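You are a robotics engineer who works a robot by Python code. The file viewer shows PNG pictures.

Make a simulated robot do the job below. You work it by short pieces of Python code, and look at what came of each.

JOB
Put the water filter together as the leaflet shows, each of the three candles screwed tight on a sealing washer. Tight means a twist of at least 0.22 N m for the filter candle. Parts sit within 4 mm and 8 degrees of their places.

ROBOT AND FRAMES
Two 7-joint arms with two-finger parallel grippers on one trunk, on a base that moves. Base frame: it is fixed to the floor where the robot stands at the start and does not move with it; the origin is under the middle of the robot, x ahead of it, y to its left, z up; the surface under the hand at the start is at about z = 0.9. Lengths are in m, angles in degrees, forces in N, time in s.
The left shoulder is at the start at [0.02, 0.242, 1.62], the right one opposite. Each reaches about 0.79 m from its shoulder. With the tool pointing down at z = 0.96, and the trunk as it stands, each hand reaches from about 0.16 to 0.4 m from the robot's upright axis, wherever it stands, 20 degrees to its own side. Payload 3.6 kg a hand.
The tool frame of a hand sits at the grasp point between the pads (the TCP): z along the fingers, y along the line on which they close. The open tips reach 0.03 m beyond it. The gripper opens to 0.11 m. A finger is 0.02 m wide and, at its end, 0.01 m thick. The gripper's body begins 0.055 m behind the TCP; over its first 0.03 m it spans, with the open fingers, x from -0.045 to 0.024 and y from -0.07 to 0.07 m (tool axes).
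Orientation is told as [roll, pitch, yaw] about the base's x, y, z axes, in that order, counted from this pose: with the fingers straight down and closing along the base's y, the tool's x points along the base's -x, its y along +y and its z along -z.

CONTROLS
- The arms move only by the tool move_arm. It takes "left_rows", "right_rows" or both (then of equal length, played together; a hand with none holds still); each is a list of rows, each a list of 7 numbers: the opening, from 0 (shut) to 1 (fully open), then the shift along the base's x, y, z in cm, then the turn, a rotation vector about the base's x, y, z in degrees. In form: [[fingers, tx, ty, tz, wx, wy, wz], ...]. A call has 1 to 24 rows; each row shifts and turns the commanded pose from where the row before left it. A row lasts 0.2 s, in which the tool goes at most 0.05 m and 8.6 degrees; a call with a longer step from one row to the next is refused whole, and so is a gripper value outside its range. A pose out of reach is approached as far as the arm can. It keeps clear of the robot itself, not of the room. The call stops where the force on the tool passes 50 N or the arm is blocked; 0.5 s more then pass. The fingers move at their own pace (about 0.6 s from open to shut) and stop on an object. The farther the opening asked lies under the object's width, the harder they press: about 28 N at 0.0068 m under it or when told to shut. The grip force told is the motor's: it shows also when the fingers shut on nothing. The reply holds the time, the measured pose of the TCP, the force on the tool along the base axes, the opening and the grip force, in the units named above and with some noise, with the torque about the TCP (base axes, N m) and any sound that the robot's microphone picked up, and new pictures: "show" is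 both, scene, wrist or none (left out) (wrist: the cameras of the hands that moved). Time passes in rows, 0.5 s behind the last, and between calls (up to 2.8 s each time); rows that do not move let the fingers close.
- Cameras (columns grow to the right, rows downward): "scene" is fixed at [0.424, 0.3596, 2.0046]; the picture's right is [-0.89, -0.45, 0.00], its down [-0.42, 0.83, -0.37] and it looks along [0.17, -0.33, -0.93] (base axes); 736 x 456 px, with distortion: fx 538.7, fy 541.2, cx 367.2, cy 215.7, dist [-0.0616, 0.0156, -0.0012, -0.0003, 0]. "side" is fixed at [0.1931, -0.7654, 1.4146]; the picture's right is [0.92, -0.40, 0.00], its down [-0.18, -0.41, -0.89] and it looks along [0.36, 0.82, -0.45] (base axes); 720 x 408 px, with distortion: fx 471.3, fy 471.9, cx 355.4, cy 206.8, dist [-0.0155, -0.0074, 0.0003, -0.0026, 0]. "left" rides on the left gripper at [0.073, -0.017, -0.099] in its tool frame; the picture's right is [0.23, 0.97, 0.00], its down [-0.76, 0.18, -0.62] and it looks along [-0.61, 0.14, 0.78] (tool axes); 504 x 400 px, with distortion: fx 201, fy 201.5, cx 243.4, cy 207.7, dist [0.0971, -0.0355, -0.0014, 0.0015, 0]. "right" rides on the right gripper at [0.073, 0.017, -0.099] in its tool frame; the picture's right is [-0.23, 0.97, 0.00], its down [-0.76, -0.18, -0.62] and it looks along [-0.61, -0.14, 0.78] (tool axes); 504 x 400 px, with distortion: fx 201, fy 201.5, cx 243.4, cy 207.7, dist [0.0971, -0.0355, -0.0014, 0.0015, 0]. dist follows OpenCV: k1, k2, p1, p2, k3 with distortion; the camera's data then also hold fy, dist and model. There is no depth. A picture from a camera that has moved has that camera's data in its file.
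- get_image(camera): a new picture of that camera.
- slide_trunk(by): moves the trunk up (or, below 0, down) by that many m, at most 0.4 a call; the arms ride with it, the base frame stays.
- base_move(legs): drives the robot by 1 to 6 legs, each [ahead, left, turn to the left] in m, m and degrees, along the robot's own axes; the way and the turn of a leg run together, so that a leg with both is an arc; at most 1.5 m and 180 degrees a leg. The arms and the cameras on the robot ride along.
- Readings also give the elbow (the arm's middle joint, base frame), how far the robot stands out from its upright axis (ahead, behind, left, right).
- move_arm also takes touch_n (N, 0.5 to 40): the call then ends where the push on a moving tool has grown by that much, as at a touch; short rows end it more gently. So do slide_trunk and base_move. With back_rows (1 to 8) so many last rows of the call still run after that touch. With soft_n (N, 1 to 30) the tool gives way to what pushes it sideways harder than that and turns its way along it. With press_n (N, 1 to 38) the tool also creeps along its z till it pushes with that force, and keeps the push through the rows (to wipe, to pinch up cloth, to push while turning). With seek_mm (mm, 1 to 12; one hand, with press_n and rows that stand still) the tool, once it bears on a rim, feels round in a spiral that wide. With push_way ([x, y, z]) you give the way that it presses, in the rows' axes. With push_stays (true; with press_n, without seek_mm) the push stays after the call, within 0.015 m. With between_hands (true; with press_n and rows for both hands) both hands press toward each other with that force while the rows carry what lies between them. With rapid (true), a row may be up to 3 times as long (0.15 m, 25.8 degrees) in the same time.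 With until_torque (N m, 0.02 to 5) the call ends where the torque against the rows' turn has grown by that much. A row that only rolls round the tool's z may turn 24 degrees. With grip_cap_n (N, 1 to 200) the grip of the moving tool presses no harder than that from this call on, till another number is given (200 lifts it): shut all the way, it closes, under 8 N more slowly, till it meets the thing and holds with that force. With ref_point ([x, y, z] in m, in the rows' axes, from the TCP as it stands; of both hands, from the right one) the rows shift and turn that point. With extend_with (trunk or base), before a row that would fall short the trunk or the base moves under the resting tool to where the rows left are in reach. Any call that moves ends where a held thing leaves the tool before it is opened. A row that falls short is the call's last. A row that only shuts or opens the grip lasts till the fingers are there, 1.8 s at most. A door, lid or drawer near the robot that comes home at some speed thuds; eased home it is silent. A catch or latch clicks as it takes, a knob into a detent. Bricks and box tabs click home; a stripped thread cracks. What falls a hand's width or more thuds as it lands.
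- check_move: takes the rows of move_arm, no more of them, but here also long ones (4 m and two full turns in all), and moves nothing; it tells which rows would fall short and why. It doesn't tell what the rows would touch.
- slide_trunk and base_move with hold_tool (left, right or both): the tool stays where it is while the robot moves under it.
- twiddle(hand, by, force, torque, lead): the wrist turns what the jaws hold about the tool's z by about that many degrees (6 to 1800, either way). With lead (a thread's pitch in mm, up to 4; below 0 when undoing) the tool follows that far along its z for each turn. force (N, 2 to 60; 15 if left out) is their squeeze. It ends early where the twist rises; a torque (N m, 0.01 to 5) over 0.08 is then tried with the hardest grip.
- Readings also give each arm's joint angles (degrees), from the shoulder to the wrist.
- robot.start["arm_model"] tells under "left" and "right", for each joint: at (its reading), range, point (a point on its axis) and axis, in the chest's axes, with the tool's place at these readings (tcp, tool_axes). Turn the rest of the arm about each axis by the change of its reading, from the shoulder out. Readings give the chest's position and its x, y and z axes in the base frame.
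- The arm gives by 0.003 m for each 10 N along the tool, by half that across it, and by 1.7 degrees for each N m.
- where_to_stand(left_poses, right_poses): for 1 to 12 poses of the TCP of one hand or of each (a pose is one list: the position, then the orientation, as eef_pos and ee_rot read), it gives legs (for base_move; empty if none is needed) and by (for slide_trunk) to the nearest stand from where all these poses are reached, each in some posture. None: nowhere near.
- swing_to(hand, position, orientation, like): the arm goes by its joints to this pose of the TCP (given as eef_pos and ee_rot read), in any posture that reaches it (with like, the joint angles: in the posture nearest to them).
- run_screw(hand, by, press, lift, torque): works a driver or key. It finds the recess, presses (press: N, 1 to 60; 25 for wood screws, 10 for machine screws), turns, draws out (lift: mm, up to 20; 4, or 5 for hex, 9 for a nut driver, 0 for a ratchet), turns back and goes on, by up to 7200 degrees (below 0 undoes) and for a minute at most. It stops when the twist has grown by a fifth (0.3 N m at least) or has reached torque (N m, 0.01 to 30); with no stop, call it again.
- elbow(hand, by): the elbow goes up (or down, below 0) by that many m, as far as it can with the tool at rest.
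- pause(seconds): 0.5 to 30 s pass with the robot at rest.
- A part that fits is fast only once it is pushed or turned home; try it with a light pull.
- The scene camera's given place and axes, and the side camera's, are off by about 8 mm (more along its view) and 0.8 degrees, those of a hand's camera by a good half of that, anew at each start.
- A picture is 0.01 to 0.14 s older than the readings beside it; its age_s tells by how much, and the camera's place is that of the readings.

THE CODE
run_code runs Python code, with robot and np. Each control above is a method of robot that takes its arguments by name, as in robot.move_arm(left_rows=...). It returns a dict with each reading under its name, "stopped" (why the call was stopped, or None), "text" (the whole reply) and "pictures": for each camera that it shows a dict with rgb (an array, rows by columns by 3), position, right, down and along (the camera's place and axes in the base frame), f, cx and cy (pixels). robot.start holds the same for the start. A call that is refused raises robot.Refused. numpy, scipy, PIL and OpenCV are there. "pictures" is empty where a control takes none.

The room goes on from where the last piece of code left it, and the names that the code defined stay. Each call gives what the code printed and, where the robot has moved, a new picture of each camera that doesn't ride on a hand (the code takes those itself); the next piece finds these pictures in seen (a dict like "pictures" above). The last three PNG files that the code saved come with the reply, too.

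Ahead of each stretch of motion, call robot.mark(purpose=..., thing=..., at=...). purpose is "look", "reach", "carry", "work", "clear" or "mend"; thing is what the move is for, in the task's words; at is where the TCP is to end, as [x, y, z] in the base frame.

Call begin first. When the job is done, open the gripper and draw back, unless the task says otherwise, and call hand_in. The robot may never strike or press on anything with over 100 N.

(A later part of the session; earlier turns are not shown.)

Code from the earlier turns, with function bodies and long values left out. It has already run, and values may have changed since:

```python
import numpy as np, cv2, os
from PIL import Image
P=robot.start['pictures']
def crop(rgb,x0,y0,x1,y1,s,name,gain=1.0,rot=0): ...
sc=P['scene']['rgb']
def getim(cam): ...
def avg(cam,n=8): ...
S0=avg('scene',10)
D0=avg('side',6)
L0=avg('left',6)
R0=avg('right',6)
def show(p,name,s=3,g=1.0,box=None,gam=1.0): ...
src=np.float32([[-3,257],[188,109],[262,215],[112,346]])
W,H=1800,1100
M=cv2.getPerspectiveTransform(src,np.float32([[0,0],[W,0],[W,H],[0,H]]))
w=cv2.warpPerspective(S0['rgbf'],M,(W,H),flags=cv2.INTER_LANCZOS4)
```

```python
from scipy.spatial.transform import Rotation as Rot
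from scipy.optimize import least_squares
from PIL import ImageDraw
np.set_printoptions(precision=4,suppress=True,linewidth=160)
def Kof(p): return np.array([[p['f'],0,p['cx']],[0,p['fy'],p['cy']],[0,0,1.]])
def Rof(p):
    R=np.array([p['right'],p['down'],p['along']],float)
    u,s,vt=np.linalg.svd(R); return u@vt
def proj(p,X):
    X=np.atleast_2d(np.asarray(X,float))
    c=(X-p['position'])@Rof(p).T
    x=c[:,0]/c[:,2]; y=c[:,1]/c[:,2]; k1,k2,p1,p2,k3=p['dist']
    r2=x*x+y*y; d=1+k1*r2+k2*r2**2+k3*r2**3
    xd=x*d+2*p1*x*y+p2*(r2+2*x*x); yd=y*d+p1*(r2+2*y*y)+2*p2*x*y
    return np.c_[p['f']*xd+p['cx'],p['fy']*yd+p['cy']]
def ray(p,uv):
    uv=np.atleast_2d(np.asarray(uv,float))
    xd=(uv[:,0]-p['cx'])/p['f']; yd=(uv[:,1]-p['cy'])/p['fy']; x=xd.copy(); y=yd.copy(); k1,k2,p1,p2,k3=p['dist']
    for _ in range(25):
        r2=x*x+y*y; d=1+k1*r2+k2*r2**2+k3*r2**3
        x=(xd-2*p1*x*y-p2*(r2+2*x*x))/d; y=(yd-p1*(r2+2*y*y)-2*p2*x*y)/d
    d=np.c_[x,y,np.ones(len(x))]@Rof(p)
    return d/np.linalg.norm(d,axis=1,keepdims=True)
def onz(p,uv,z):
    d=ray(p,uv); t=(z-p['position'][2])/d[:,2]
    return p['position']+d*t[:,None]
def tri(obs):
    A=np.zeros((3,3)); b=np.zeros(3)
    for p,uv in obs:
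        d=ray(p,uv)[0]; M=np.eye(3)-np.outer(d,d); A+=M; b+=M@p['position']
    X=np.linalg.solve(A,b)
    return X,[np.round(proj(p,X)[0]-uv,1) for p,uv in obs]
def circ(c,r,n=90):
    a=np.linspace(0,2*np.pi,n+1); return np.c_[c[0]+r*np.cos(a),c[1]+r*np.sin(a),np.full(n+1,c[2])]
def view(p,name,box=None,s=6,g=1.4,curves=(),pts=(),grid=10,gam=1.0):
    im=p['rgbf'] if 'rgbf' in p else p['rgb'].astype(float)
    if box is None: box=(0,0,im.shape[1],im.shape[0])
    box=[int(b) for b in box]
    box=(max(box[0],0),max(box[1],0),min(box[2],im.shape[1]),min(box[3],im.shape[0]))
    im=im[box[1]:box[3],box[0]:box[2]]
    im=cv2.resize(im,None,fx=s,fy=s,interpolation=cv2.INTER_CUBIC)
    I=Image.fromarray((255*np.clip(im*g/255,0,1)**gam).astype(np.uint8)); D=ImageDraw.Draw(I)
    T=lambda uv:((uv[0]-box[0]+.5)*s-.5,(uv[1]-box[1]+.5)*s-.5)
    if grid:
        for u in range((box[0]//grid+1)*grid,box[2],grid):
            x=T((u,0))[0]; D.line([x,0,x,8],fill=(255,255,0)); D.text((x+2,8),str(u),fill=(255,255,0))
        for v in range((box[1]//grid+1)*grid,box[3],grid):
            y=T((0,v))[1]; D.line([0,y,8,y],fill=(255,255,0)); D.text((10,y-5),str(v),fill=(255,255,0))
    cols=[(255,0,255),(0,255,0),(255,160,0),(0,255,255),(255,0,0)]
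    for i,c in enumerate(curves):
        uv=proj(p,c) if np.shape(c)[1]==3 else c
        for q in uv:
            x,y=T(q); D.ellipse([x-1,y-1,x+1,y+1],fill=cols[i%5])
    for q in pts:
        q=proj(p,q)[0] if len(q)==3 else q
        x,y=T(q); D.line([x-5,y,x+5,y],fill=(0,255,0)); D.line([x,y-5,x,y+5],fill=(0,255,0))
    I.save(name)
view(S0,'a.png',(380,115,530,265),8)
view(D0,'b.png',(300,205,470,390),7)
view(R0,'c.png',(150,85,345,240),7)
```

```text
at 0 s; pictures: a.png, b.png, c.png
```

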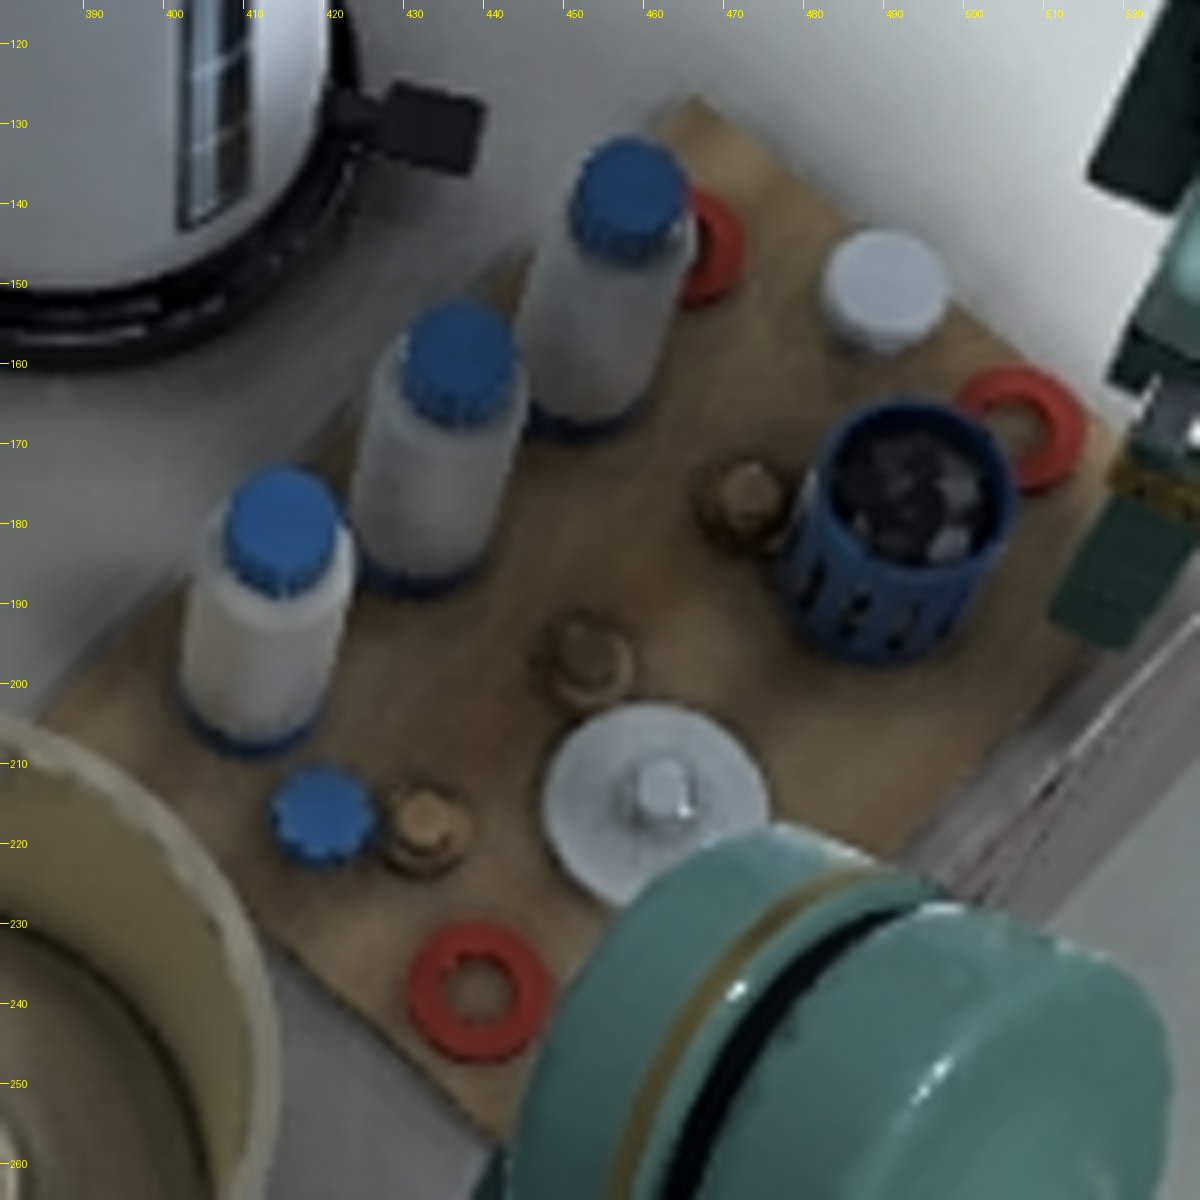

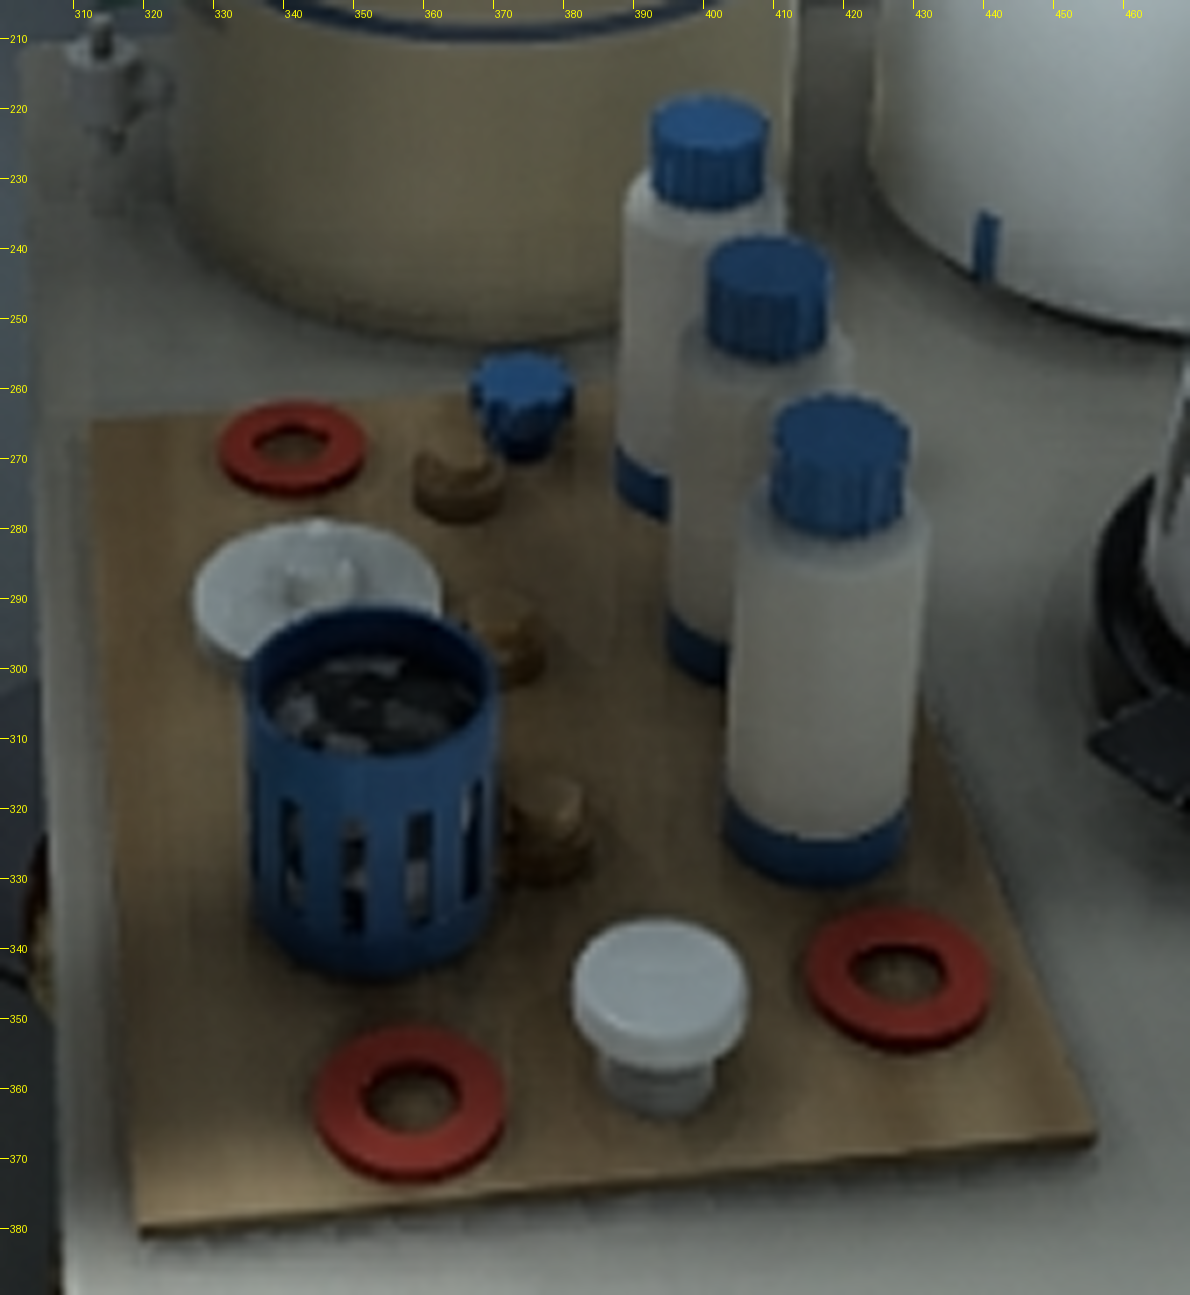

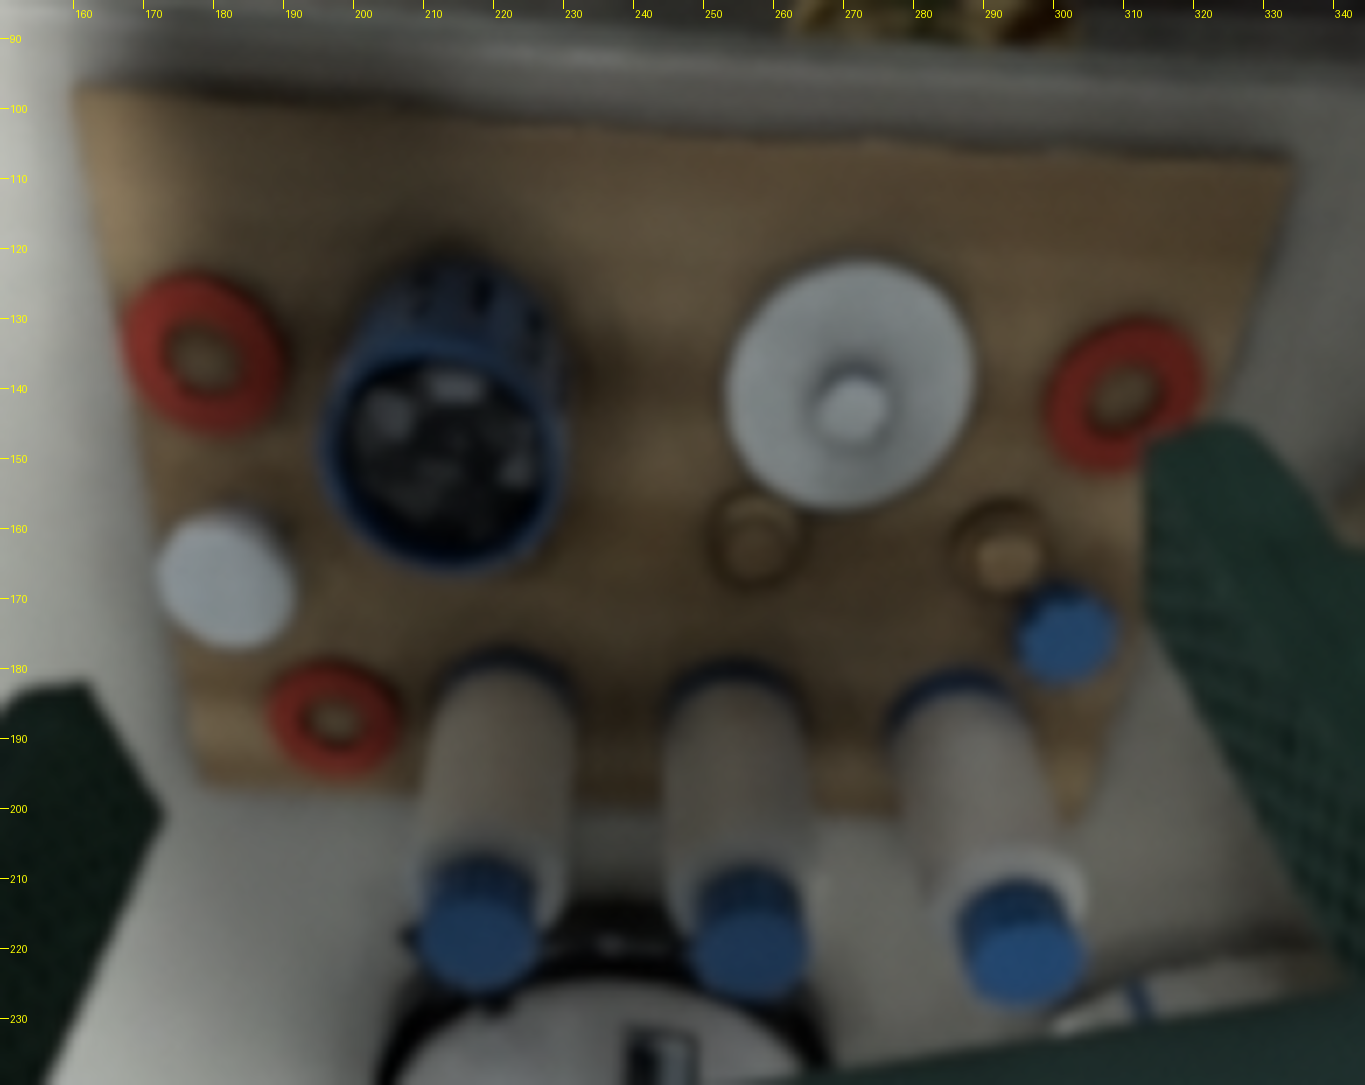

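```python
view(L0,'a.png',(0,10,160,180),8)
view(S0,'b.png',(190,190,425,345),6)
view(R0,'c.png',(330,90,504,260),7)
```

```text
at 0 s; pictures: a.png, b.png, c.png
```

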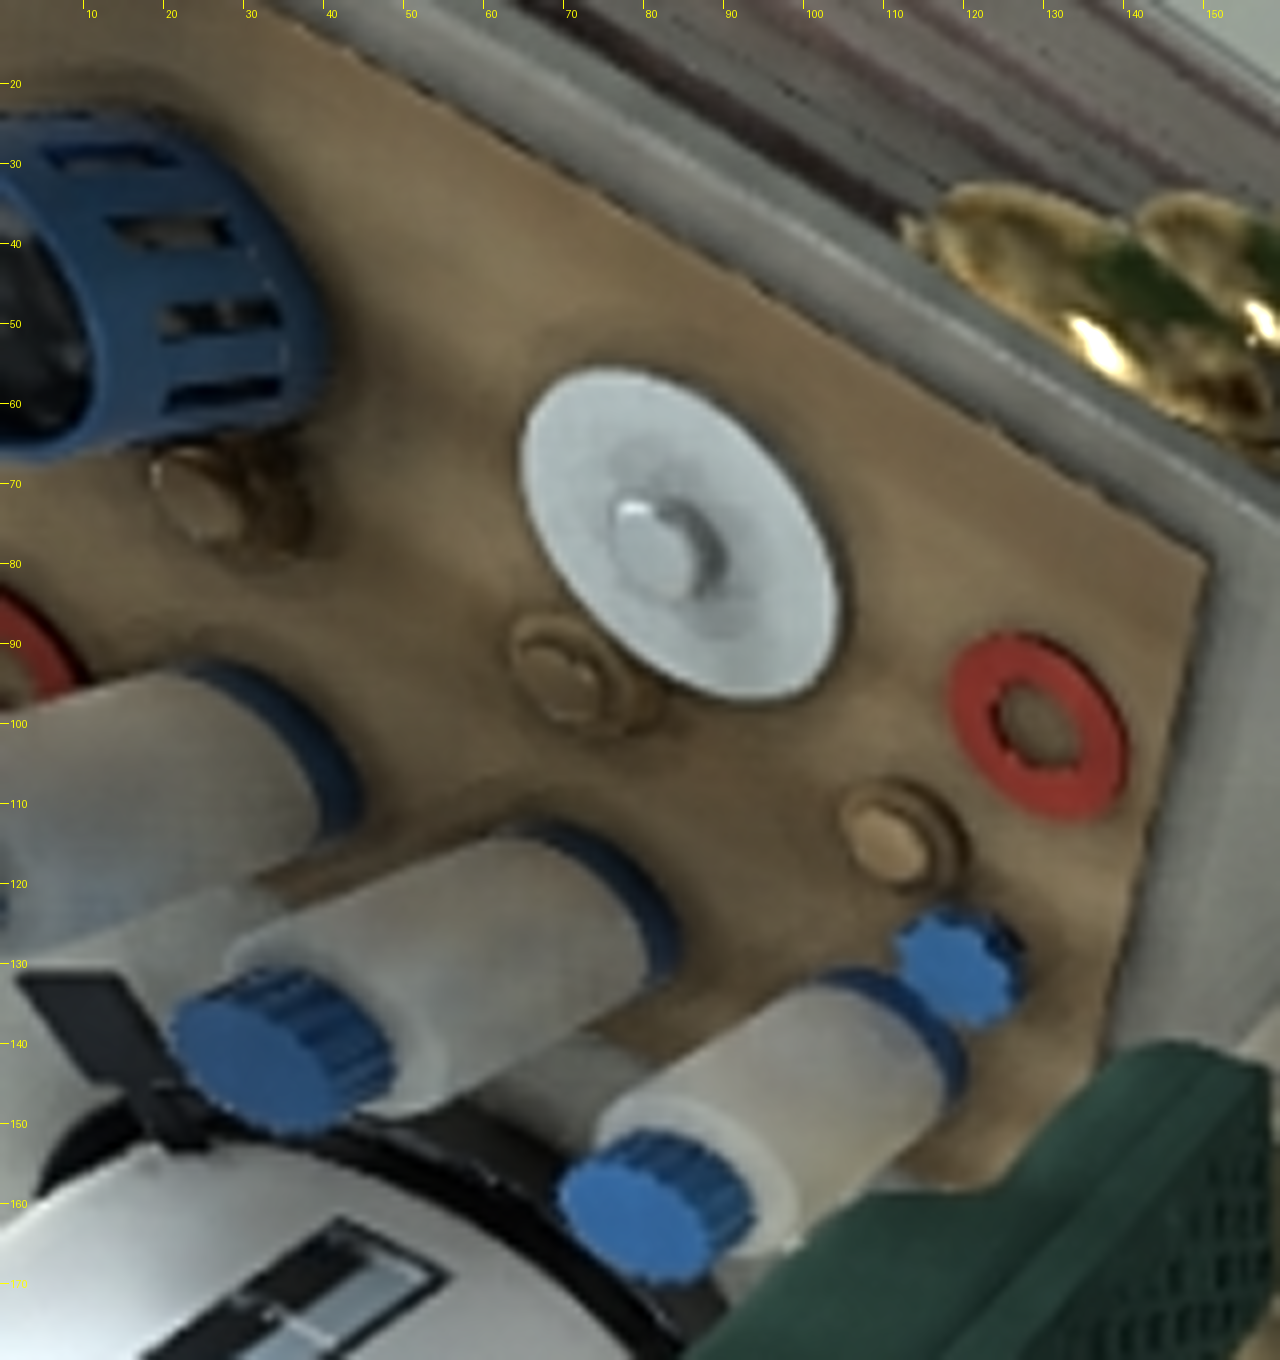

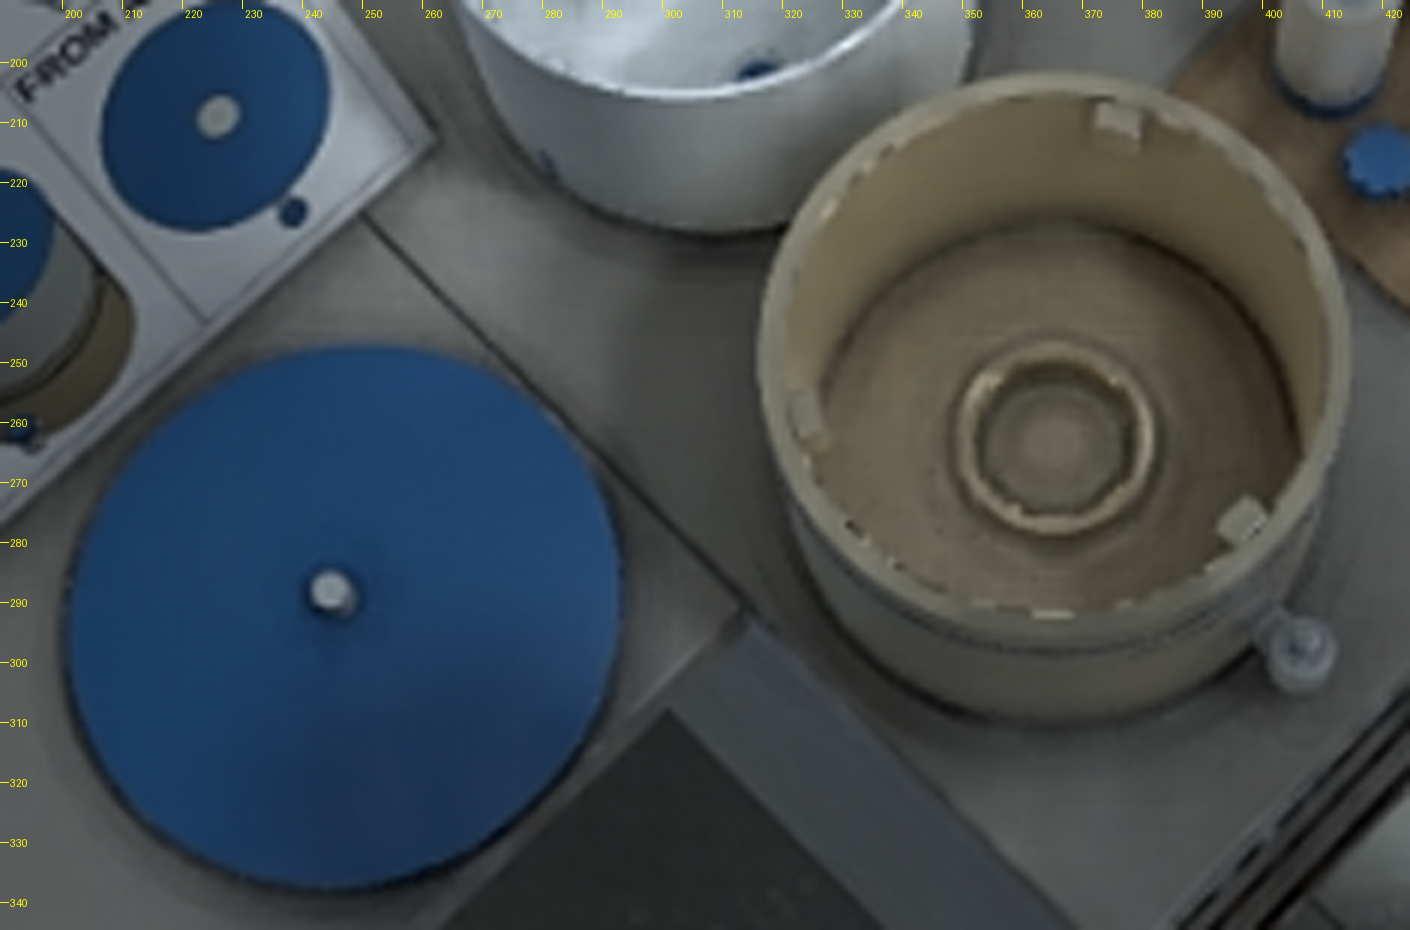

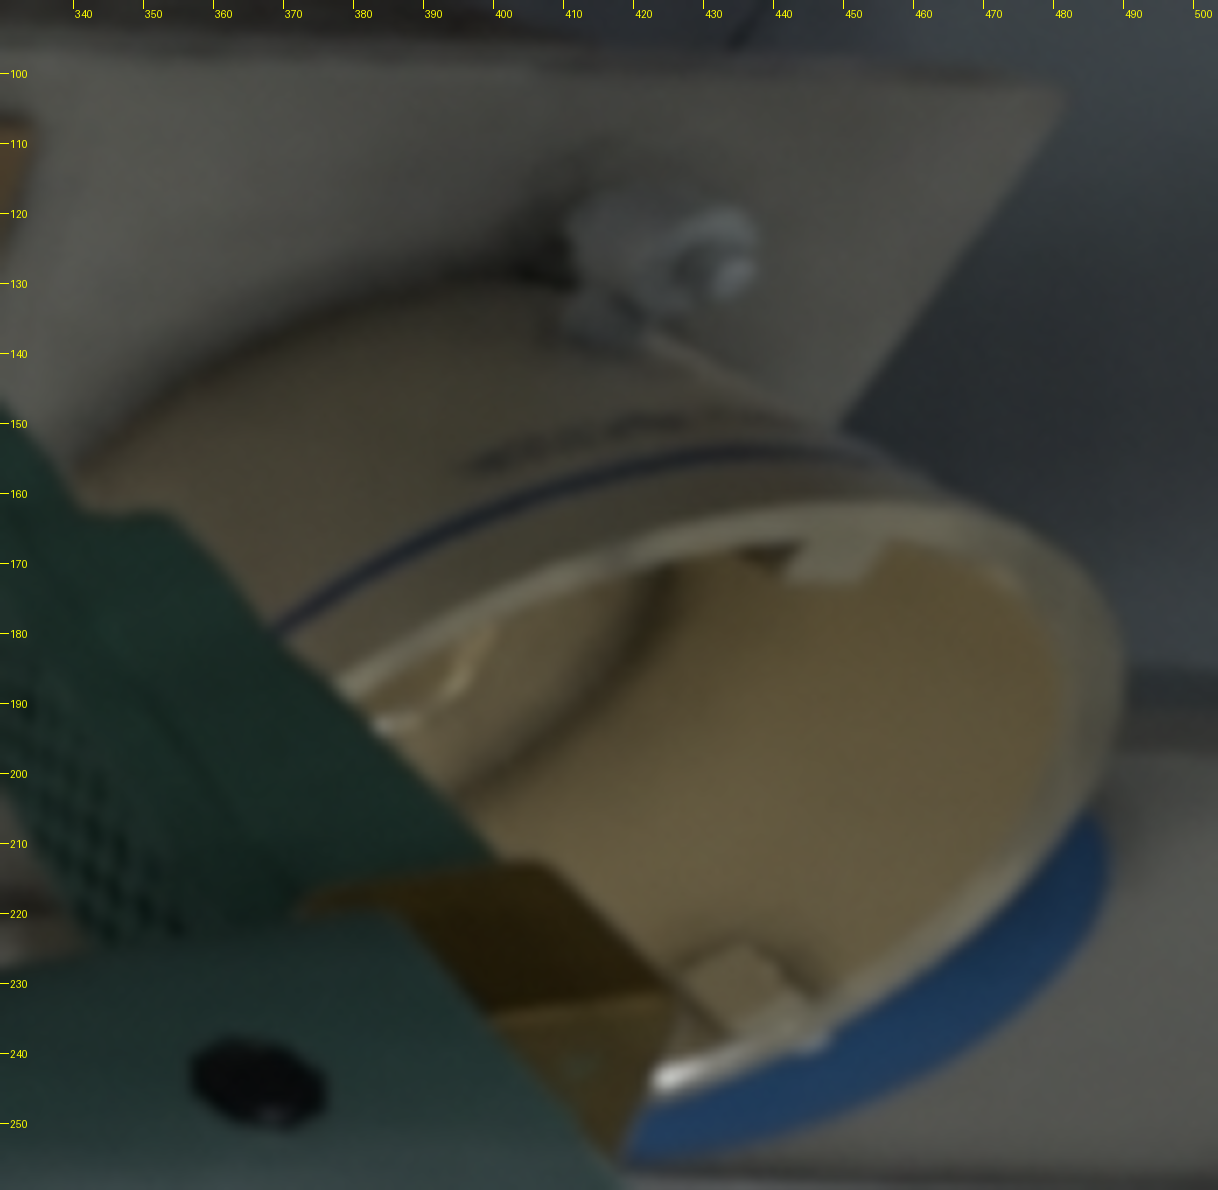

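```python
def Z(box,s): return lambda x,y:np.array([box[0]+(x+.5)/s-.5,box[1]+(y+.5)/s-.5])
zs=Z((380,115),8); zd=Z((300,205),7); zr=Z((150,85),7); zl=Z((0,10),8)
zs2=Z((190,190),6); zr2=Z((330,90),7); zl2=Z((120,100),8); zd2=Z((300,150),7); zs3=Z((245,115),7)
IM={'S0':S0,'D0':D0,'L0':L0,'R0':R0}
CAM={'S0':'scene','D0':'side','L0':'left','R0':'right'}
OBS={
'cA':{'S0':zs(283,517),'D0':zd(710,122),'R0':zr(1023,958),'L0':zl(636,1225)},
'cB':{'S0':zs(461,347),'D0':zd(768,264),'R0':zr(750,952),'L0':zl(253,1068)},
'cC':{'S0':zs(631,186),'D0':zd(842,432),'R0':zr(477,942)},
'knob':{'S0':zs(886,285),'D0':zd(660,978),'R0':zr(226,582)},
'basket':{'S0':zs(917,482),'D0':zd(372,682),'R0':zr(445,458)},
'w1':{'S0':zs(480,989),'D0':zd(293,444),'R0':zr(1124,396),'L0':zl(1036,727)},
'w2':{'S0':zs(1021,428),'D0':zd(411,1094),'R0':zr(204,356)},
'w3':{'D0':zd(898,971),'R0':zr(333,720)},
'tapknob':{'S0':zs(324,810),'D0':zd(522,376),'R0':zr(1065,641),'L0':zl(952,975)},
'caph':{'S0':zs(662,785),'R0':zr(852,410),'L0':zl(652,552)},
'capd':{'S0':zs(656,808),'R0':zr(850,385),'L0':zl(678,535),'D0':zd(317,592)},
'peg1':{'S0':zs(427,819),'L0':zl(886,845),'R0':zr(1007,562)},
'bFR':{'S0':zs(694,95),'D0':zd(1097,1135),'R0':zr(197,785)},
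'bNR':{'D0':zd(138,1226),'R0':zr(72,88)},
'bNL':{'D0':zd(88,423),'R0':zr(1297,155),'L0':zl(1210,562)},
'stem':{'S0':zs2(1305,642),'D0':zd2(100,405),'L0':zl2(711,266),'R0':zr2(735,275)},
'lidpin':{'S0':zs2(329,589),'L0':zl2(969,1099)},
'ring':{'S0':zs2(1055,437),'L0':zl2(570,565)},
'lug0':{'S0':zs2(1238,518),'L0':zl2(617,490),'R0':zr2(833,565)},
'ccorner':{'L0':zl2(1138,290),'R0':zr2(1068,90),'D0':zd2(18,432)},
}
for k,o in OBS.items():
    X,e=tri([(IM[i],uv) for i,uv in o.items()]); print(k,X,[tuple(x) for x in e])
```

```text
cA [ 0.5572 -0.1264  1.01  ] [(np.float64(1.3), np.float64(-6.0)), (np.float64(-2.0), np.float64(3.1)), (np.float64(4.7), np.float64(1.0)), (np.float64(3.6), np.float64(-0.4))]
cB [ 0.5359 -0.193   1.0116] [(np.float64(1.7), np.float64(-6.5)), (np.float64(-2.4), np.float64(2.6)), (np.float64(4.7), np.float64(0.1)), (np.float64(4.3), np.float64(-0.0))]
cC [ 0.5167 -0.2574  1.0089] [(np.float64(0.8), np.float64(-6.1)), (np.float64(-3.3), np.float64(3.0)), (np.float64(5.9), np.float64(-1.2))]
knob [ 0.4459 -0.3119  0.9272] [(np.float64(1.0), np.float64(-6.1)), (np.float64(-4.2), np.float64(2.9)), (np.float64(6.7), np.float64(-0.8))]
basket [ 0.4146 -0.2371  0.9589] [(np.float64(0.8), np.float64(-5.2)), (np.float64(-3.2), np.float64(3.2)), (np.float64(6.7), np.float64(-0.3))]
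w1 [ 0.4622 -0.0725  0.9031] [(np.float64(1.6), np.float64(-5.3)), (np.float64(-2.6), np.float64(3.7)), (np.float64(4.9), np.float64(0.3)), (np.float64(3.0), np.float64(2.0))]
w2 [ 0.3949 -0.2999  0.9048] [(np.float64(0.7), np.float64(-6.2)), (np.float64(-4.3), np.float64(2.8)), (np.float64(7.1), np.float64(-1.0))]
w3 [ 0.5034 -0.3188  0.9159] [(np.float64(-2.1), np.float64(1.6)), (np.float64(0.3), np.float64(1.8))]
tapknob [ 0.5214 -0.0935  0.9221] [(np.float64(1.3), np.float64(-5.7)), (np.float64(-2.1), np.float64(3.7)), (np.float64(4.9), np.float64(0.5)), (np.float64(2.6), np.float64(0.7))]
caph [ 0.4416 -0.1477  0.9075] [(np.float64(1.4), np.float64(-5.1)), (np.float64(1.8), np.float64(-1.8)), (np.float64(5.4), np.float64(0.9))]
capd [ 0.4395 -0.1424  0.9095] [(np.float64(2.2), np.float64(-6.0)), (np.float64(5.0), np.float64(0.3)), (np.float64(4.3), np.float64(2.8)), (np.float64(-3.3), np.float64(3.5))]
peg1 [ 0.4969 -0.1105  0.9032] [(np.float64(0.9), np.float64(-5.2)), (np.float64(4.3), np.float64(0.2)), (np.float64(1.8), np.float64(-1.8))]
bFR [ 0.5218 -0.363   0.8999] [(np.float64(1.1), np.float64(-6.2)), (np.float64(-4.3), np.float64(2.7)), (np.float64(5.6), np.float64(-1.1))]
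bNR [ 0.334  -0.3141  0.9117] [(np.float64(-1.9), np.float64(0.6)), (np.float64(0.5), np.float64(2.0))]
bNL [ 0.4157 -0.0368  0.9029] [(np.float64(-2.7), np.float64(2.6)), (np.float64(2.8), np.float64(2.0)), (np.float64(-1.8), np.float64(1.1))]
stem [0.468  0.093  0.9531] [(np.float64(0.8), np.float64(-3.7)), (np.float64(-1.6), np.float64(3.6)), (np.float64(1.9), np.float64(1.4)), (np.float64(5.8), np.float64(1.0))]
lidpin [0.7737 0.227  0.9284] [(np.float64(0.1), np.float64(-1.1)), (np.float64(0.7), np.float64(-0.2))]
ring [0.5792 0.0589 0.9146] [(np.float64(0.6), np.float64(-2.6)), (np.float64(2.3), np.float64(-0.3))]
lug0 [0.5035 0.0816 1.0055] [(np.float64(-0.2), np.float64(-3.0)), (np.float64(2.1), np.float64(-0.3)), (np.float64(1.0), np.float64(-1.3))]
ccorner [0.472  0.2033 0.8913] [(np.float64(-1.9), np.float64(1.9)), (np.float64(5.5), np.float64(1.2)), (np.float64(-2.3), np.float64(3.1))]
at 0 s; pictures: none, as the robot has not moved
```

```python
CORR={c:np.zeros(6) for c in ['scene','side','left','right']}
def corrected(p,cam,c=None):
    c=CORR[cam] if c is None else c
    R=Rof(p); q=dict(p)
    q['position']=np.array(p['position'])+R.T@c[:3]
    R2=Rot.from_rotvec(c[3:]).as_matrix()@R
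    q['right'],q['down'],q['along']=R2
    return q
def C(name): return corrected(IM[name],CAM[name])
PTS={}
KNOWN={}   # name -> (xyz with nan, sigma)
SAMEZ=[(['bFR','bNR','bNL'],0.0005),(['w1','w2','w3'],0.0005),(['cA','cB','cC'],0.0005)]
SIG={}
def BA(verbose=True):
    cams=list(CORR); names=list(OBS)
    x0=np.r_[np.concatenate([CORR[c] for c in cams]),np.concatenate([PTS[n] if n in PTS else (tri([(C(i),uv) for i,uv in OBS[n].items()])[0] if len(OBS[n])>1 else KNOWN[n][0]) for n in names])]
    byim={}
    for j,n in enumerate(names):
        for i,uv in OBS[n].items(): byim.setdefault(i,[]).append((j,uv))
    def res(x,split=False):
        cc={c:x[6*k:6*k+6] for k,c in enumerate(cams)}; X=x[24:].reshape(-1,3); r=[]; d={}
        for i,l in byim.items():
            q=corrected(IM[i],CAM[i],cc[CAM[i]])
            e=proj(q,X[[j for j,_ in l]])-np.array([uv for _,uv in l]); d[i]=e
            r.append(e.ravel()/SIG.get(i,0.5))
        if split: return d
        for c in cams:
            s=(0.005,0.009) if c in('scene','side') else (0.003,0.005)
            r.append(cc[c][:3]/(s[0]*np.array([1,1,1.6]))); r.append(cc[c][3:]/s[1])
        for g,s in SAMEZ:
            z=np.array([X[names.index(n),2] for n in g]); r.append((z-z.mean())/s)
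        for n,(k,s) in KNOWN.items():
            e=(X[names.index(n)]-k)/s; r.append(e[~np.isnan(e)])
        return np.concatenate(r)
    sol=least_squares(res,x0,loss='soft_l1',f_scale=2.0,x_scale=0.001)
    for k,c in enumerate(cams): CORR[c]=sol.x[6*k:6*k+6]
    cov=np.linalg.inv(sol.jac.T@sol.jac); sd=np.sqrt(np.diag(cov))
    for j,n in enumerate(names): PTS[n]=sol.x[24+3*j:27+3*j]
    if verbose:
        for c in cams: print(c,np.round(CORR[c][:3]*1000,1),np.round(np.degrees(CORR[c][3:]),2))
        d=res(sol.x,True)
        for i,l in byim.items():
            print(i,'rms %.2f'%np.sqrt((d[i]**2).mean()),[(names[j],np.round(e,1).tolist()) for (j,_),e in zip(l,d[i]) if np.abs(e).max()>1.0])
        for j,n in enumerate(names): print(n,PTS[n],np.round(sd[24+3*j:27+3*j]*1000,1))
BA()
```

```text
scene [ 2.5  0.3 -8.1] [-0.64 -0.19  0.77]
side [ 0.  -0.7 -5.9] [ 0.23  0.4  -0.28]
left [-3.  -1.9  7.1] [ 0.03  0.14 -0.19]
right [ 3.7  0.8 -3.1] [ 0.   -0.37 -0.33]
S0 rms 0.22 []
D0 rms 0.19 []
R0 rms 0.24 []
L0 rms 0.23 []
cA [ 0.5543 -0.128   1.0139] [3.3 2.8 3.9]
cB [ 0.5342 -0.1947  1.014 ] [3.2 2.9 3.9]
cC [ 0.5147 -0.2612  1.0138] [3.2 3.1 3.9]
knob [ 0.444  -0.3166  0.9319] [3.1 3.4 4.4]
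basket [ 0.4119 -0.2413  0.9646] [2.9 3.  4.2]
w1 [ 0.4589 -0.0749  0.9096] [3.2 2.8 4.6]
w2 [ 0.3929 -0.3049  0.9097] [3.  3.3 4.6]
w3 [ 0.5041 -0.3146  0.9095] [3.4 3.4 4.6]
tapknob [ 0.518  -0.0955  0.9275] [3.3 2.8 4.6]
caph [ 0.4387 -0.1453  0.9248] [3.1 2.9 4.7]
capd [ 0.4369 -0.1446  0.9144] [3.1 2.8 4.6]
peg1 [ 0.4924 -0.1092  0.9207] [3.3 2.8 4.8]
bFR [ 0.5204 -0.3675  0.9036] [3.5 3.7 4.6]
bNR [ 0.332  -0.3099  0.9036] [2.9 3.3 4.6]
bNL [ 0.4139 -0.0332  0.9035] [3.1 2.8 4.6]
stem [0.463  0.0881 0.9622] [3.2 2.9 4.4]
lidpin [0.77   0.2192 0.9308] [5.4 3.8 6.2]
ring [0.575  0.0529 0.9248] [3.9 3.1 6. ]
lug0 [0.4973 0.0774 1.0213] [3.2 2.8 4.1]
ccorner [0.4683 0.2013 0.897 ] [3.6 3.8 5.4]
at 0 s; pictures: none, as the robot has not moved
```

```python
from scipy.ndimage import map_coordinates, gaussian_filter
def fitcirc(obs,c0,r0,fixz=None,fixr=None,fixxy=None,verbose=True):
    # obs: list of (cam dict, uv array) of points on a horizontal circle
    def unpack(x):
        c=x[:3].copy(); r=x[3]
        if fixz is not None: c[2]=fixz
        if fixr is not None: r=fixr
        if fixxy is not None: c[:2]=fixxy
        return c,r
    def res(x):
        c,r=unpack(x); out=[]
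        for p,uv in obs:
            X=onz(p,uv,c[2]); d=X-c; d=d/np.linalg.norm(d,axis=1,keepdims=True)
            Q=c+d*r; t=np.c_[-d[:,1],d[:,0],0*d[:,0]]
            q=proj(p,Q); tt=proj(p,Q+t*1e-4)-q; tt/=np.linalg.norm(tt,axis=1,keepdims=True)
            e=np.asarray(uv)-q; out.append(e[:,0]*tt[:,1]-e[:,1]*tt[:,0])
        return np.r_[np.concatenate(out),(x-np.r_[c0,r0])*1e-2]
    s=least_squares(res,np.r_[c0,r0],x_scale=0.001,loss='soft_l1',f_scale=0.5)
    c,r=unpack(s.x)
    if verbose: print('c',c,'r %.4f'%r,'rms %.2f'%np.sqrt((s.fun[:-4]**2).mean()))
    return c,r
def edges(p,c,r,a0=0,a1=360,n=40,w=2.5,sign=0,ch=None,sm=0.5):
    im=p['rgbf'] if 'rgbf' in p else p['rgb'].astype(float)
    a=np.radians(np.linspace(a0,a1,n)); d=np.c_[np.cos(a),np.sin(a),0*a]
    Q=c+d*r; q=proj(p,Q); tt=proj(p,Q+np.c_[-d[:,1],d[:,0],0*a]*1e-4)-q; tt/=np.linalg.norm(tt,axis=1,keepdims=True)
    nn=np.c_[tt[:,1],-tt[:,0]]; o=proj(p,Q+d*1e-4)-q; nn*=np.sign((nn*o).sum(1))[:,None]
    ts=np.arange(-w-0.5,w+.51,0.1); out=[]
    g=gaussian_filter(im,(sm,sm,0))
    for qi,ni in zip(q,nn):
        P=qi+ts[:,None]*ni
        if P[:,0].min()<1 or P[:,1].min()<1 or P[:,0].max()>im.shape[1]-2 or P[:,1].max()>im.shape[0]-2: continue
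        v=np.array([map_coordinates(g[:,:,k],[P[:,1],P[:,0]],order=3,prefilter=False) for k in range(3)]).T
        dv=v[10:]-v[:-10]
        sc=np.linalg.norm(dv,axis=1) if ch is None else dv@np.array(ch)
        k=np.argmax(sc)
        if 0<k<len(sc)-1: out.append(qi+ts[k+5]*ni)
    return np.array(out)
za=zs3; zb=zd2; zc=zl2
A=lambda z,l:np.array([z(*q) for q in l])
# lower tank outer rim
lo=[(C('S0'),A(za,[(498,950),(560,750),(700,645),(850,608),(1000,640),(1130,760),(1190,940)])),
    (C('D0'),A(zb,[(490,92),(300,116),(700,118),(808,215),(500,352),(300,325),(700,325)])),
    (C('L0'),A(zc,[(400,381),(600,420),(750,520),(875,740),(550,1025),(350,980),(750,985)]))]
cL,rL=fitcirc(lo,np.array([.575,.053,1.02]),.09)
up=[(C('S0'),A(za,[(98,350),(200,140),(440,60),(650,135),(748,350),(650,550),(420,640),(200,572)])),
    (C('D0'),A(zb,[(896,180),(1000,100),(1190,76),(1400,110),(1000,280),(1250,340)]))]
cU,rU=fitcirc(up,np.array([.7,-.03,1.02]),.09)
li=[(C('S0'),A(zs2,[(360,344),(150,410),(68,620),(150,810),(330,885),(520,810),(622,580),(540,400)])),
    (C('L0'),A(zc,[(727,1040),(800,920),(970,865),(1130,915),(1215,1040),(1140,1165),(820,1170)]))]
cLid,rLid=fitcirc(li,np.array([.77,.22,.915]),.09)
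view(C('S0'),'a.png',(190,115,425,345),5,curves=[circ(cL,rL),circ(cU,rU),circ(cLid,rLid),circ([cL[0],cL[1],.9],rL),circ([cU[0],cU[1],.9],rU)])
view(C('D0'),'b.png',(300,150,520,290),6,curves=[circ(cL,rL),circ(cU,rU),circ(cLid,rLid),circ([cL[0],cL[1],.9],rL),circ([cU[0],cU[1],.9],rU)])
view(C('D0'),'c.png',(255,60,365,220),7,g=2)
```

```text
c [0.5766 0.0531 1.0201] r 0.0966 rms 0.51
c [ 0.7689 -0.0478  1.0296] r 0.0960 rms 0.26
c [0.7686 0.2185 0.9098] r 0.0969 rms 0.93
at 0 s; pictures: a.png, b.png, c.png
```

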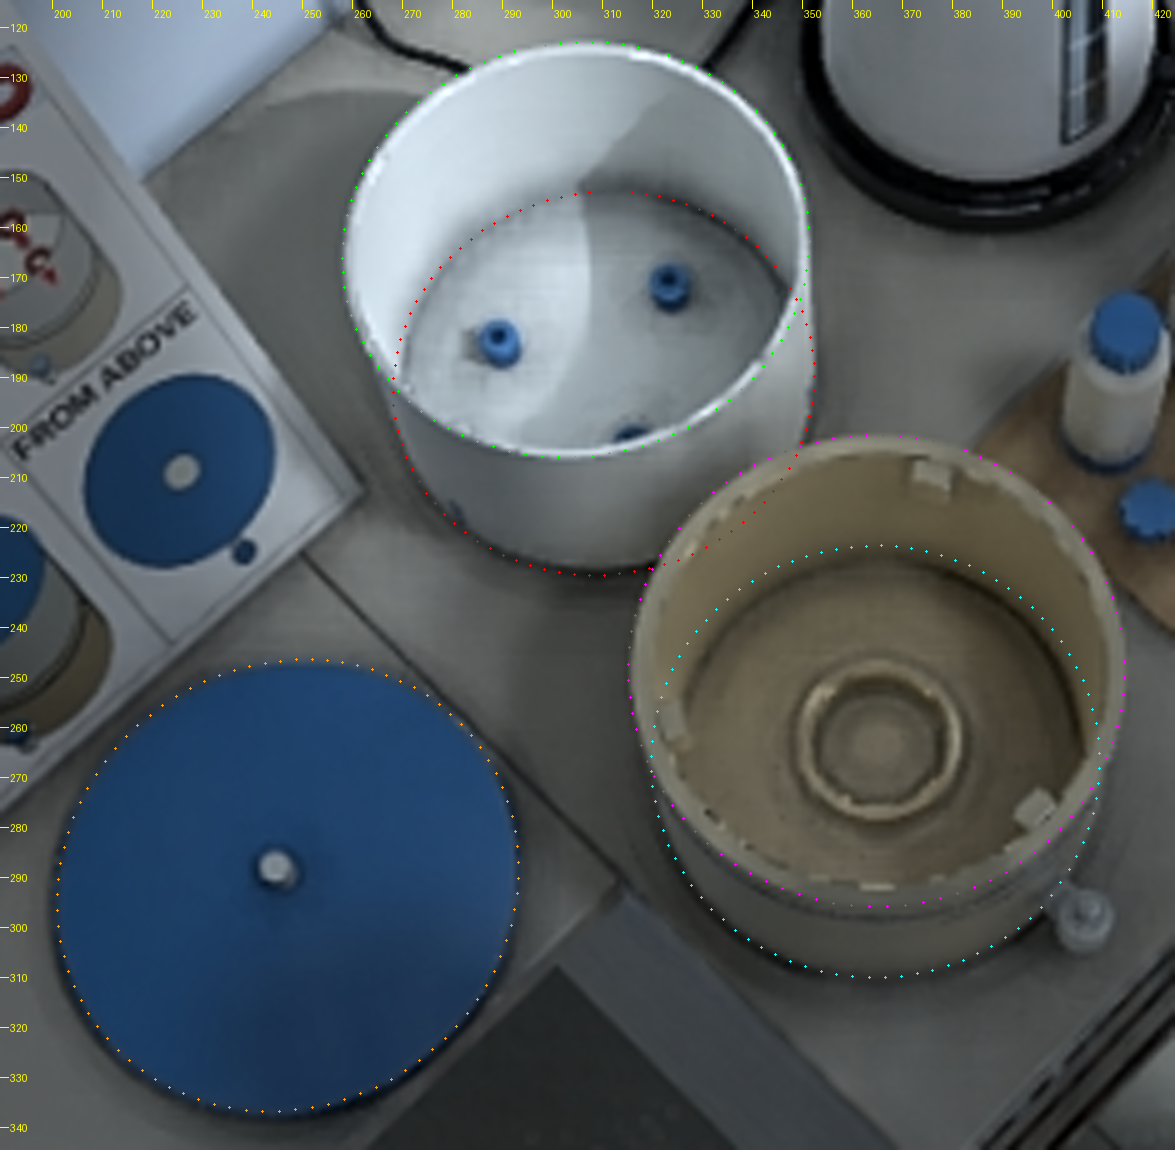

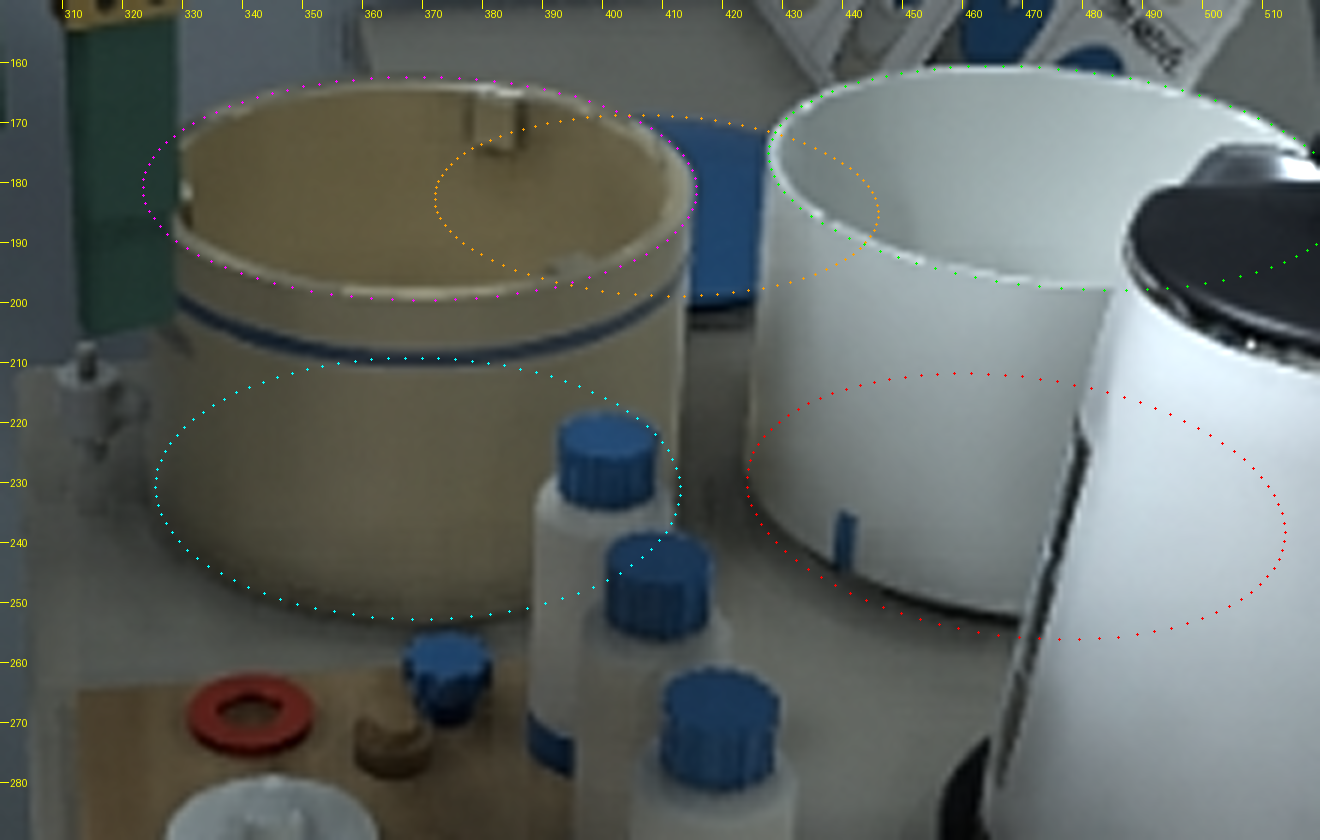

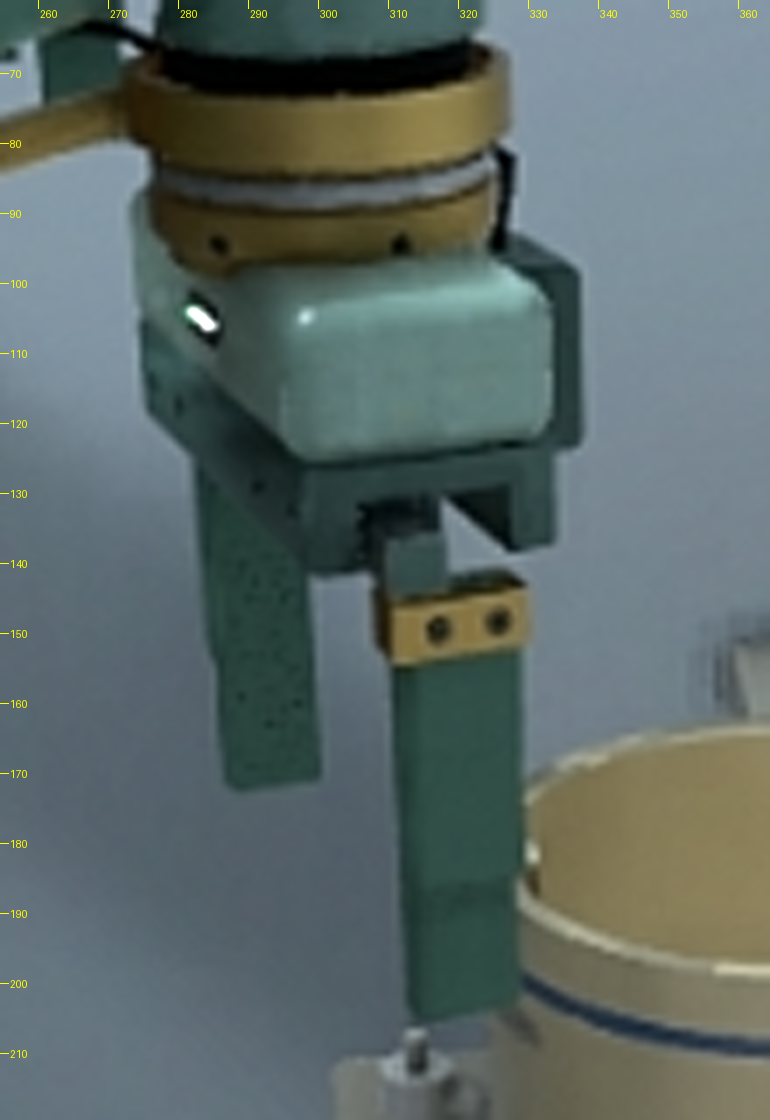

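```python
R0m=np.diag([-1.,1,-1])
def Rtool(rpy): return Rot.from_euler('xyz',rpy,degrees=True).as_matrix()@R0m
def tips(pos,rpy,w):
    R=Rtool(rpy); out=[]
    for sy in(-1,1):
        for yy in (w/2,w/2+0.01):
            for x in(-.01,.01): out.append(np.array(pos)+R@np.array([x,sy*yy,0.03]))
    return np.array(out)
st=robot.start
tr=tips(st['right_eef_pos'],st['right_ee_rot'],.11); tl=tips(st['left_eef_pos'],st['left_ee_rot'],.11)
view(C('D0'),'a.png',(275,140,345,215),12,g=2,pts=list(tr)+list(tl))
view(C('S0'),'b.png',(500,150,560,210),14,g=2,pts=list(tr)+list(tl))
view(C('L0'),'c.png',(110,120,380,240),5,g=2,pts=list(tl))
print(tr,tl)
```

```text
[[ 0.3776 -0.2407  1.1487]
 [ 0.3576 -0.2407  1.1487]
 [ 0.3776 -0.2507  1.1487]
 [ 0.3576 -0.2507  1.1487]
 [ 0.3778 -0.1307  1.1487]
 [ 0.3578 -0.1307  1.1487]
 [ 0.3778 -0.1207  1.1487]
 [ 0.3578 -0.1207  1.1487]] [[0.3975 0.0861 1.2438]
 [0.3775 0.086  1.2438]
 [0.3976 0.0761 1.2438]
 [0.3776 0.076  1.2438]
 [0.3972 0.1961 1.2436]
 [0.3772 0.196  1.2436]
 [0.3971 0.2061 1.2436]
 [0.3771 0.206  1.2436]]
at 0 s; pictures: a.png, b.png, c.png
```

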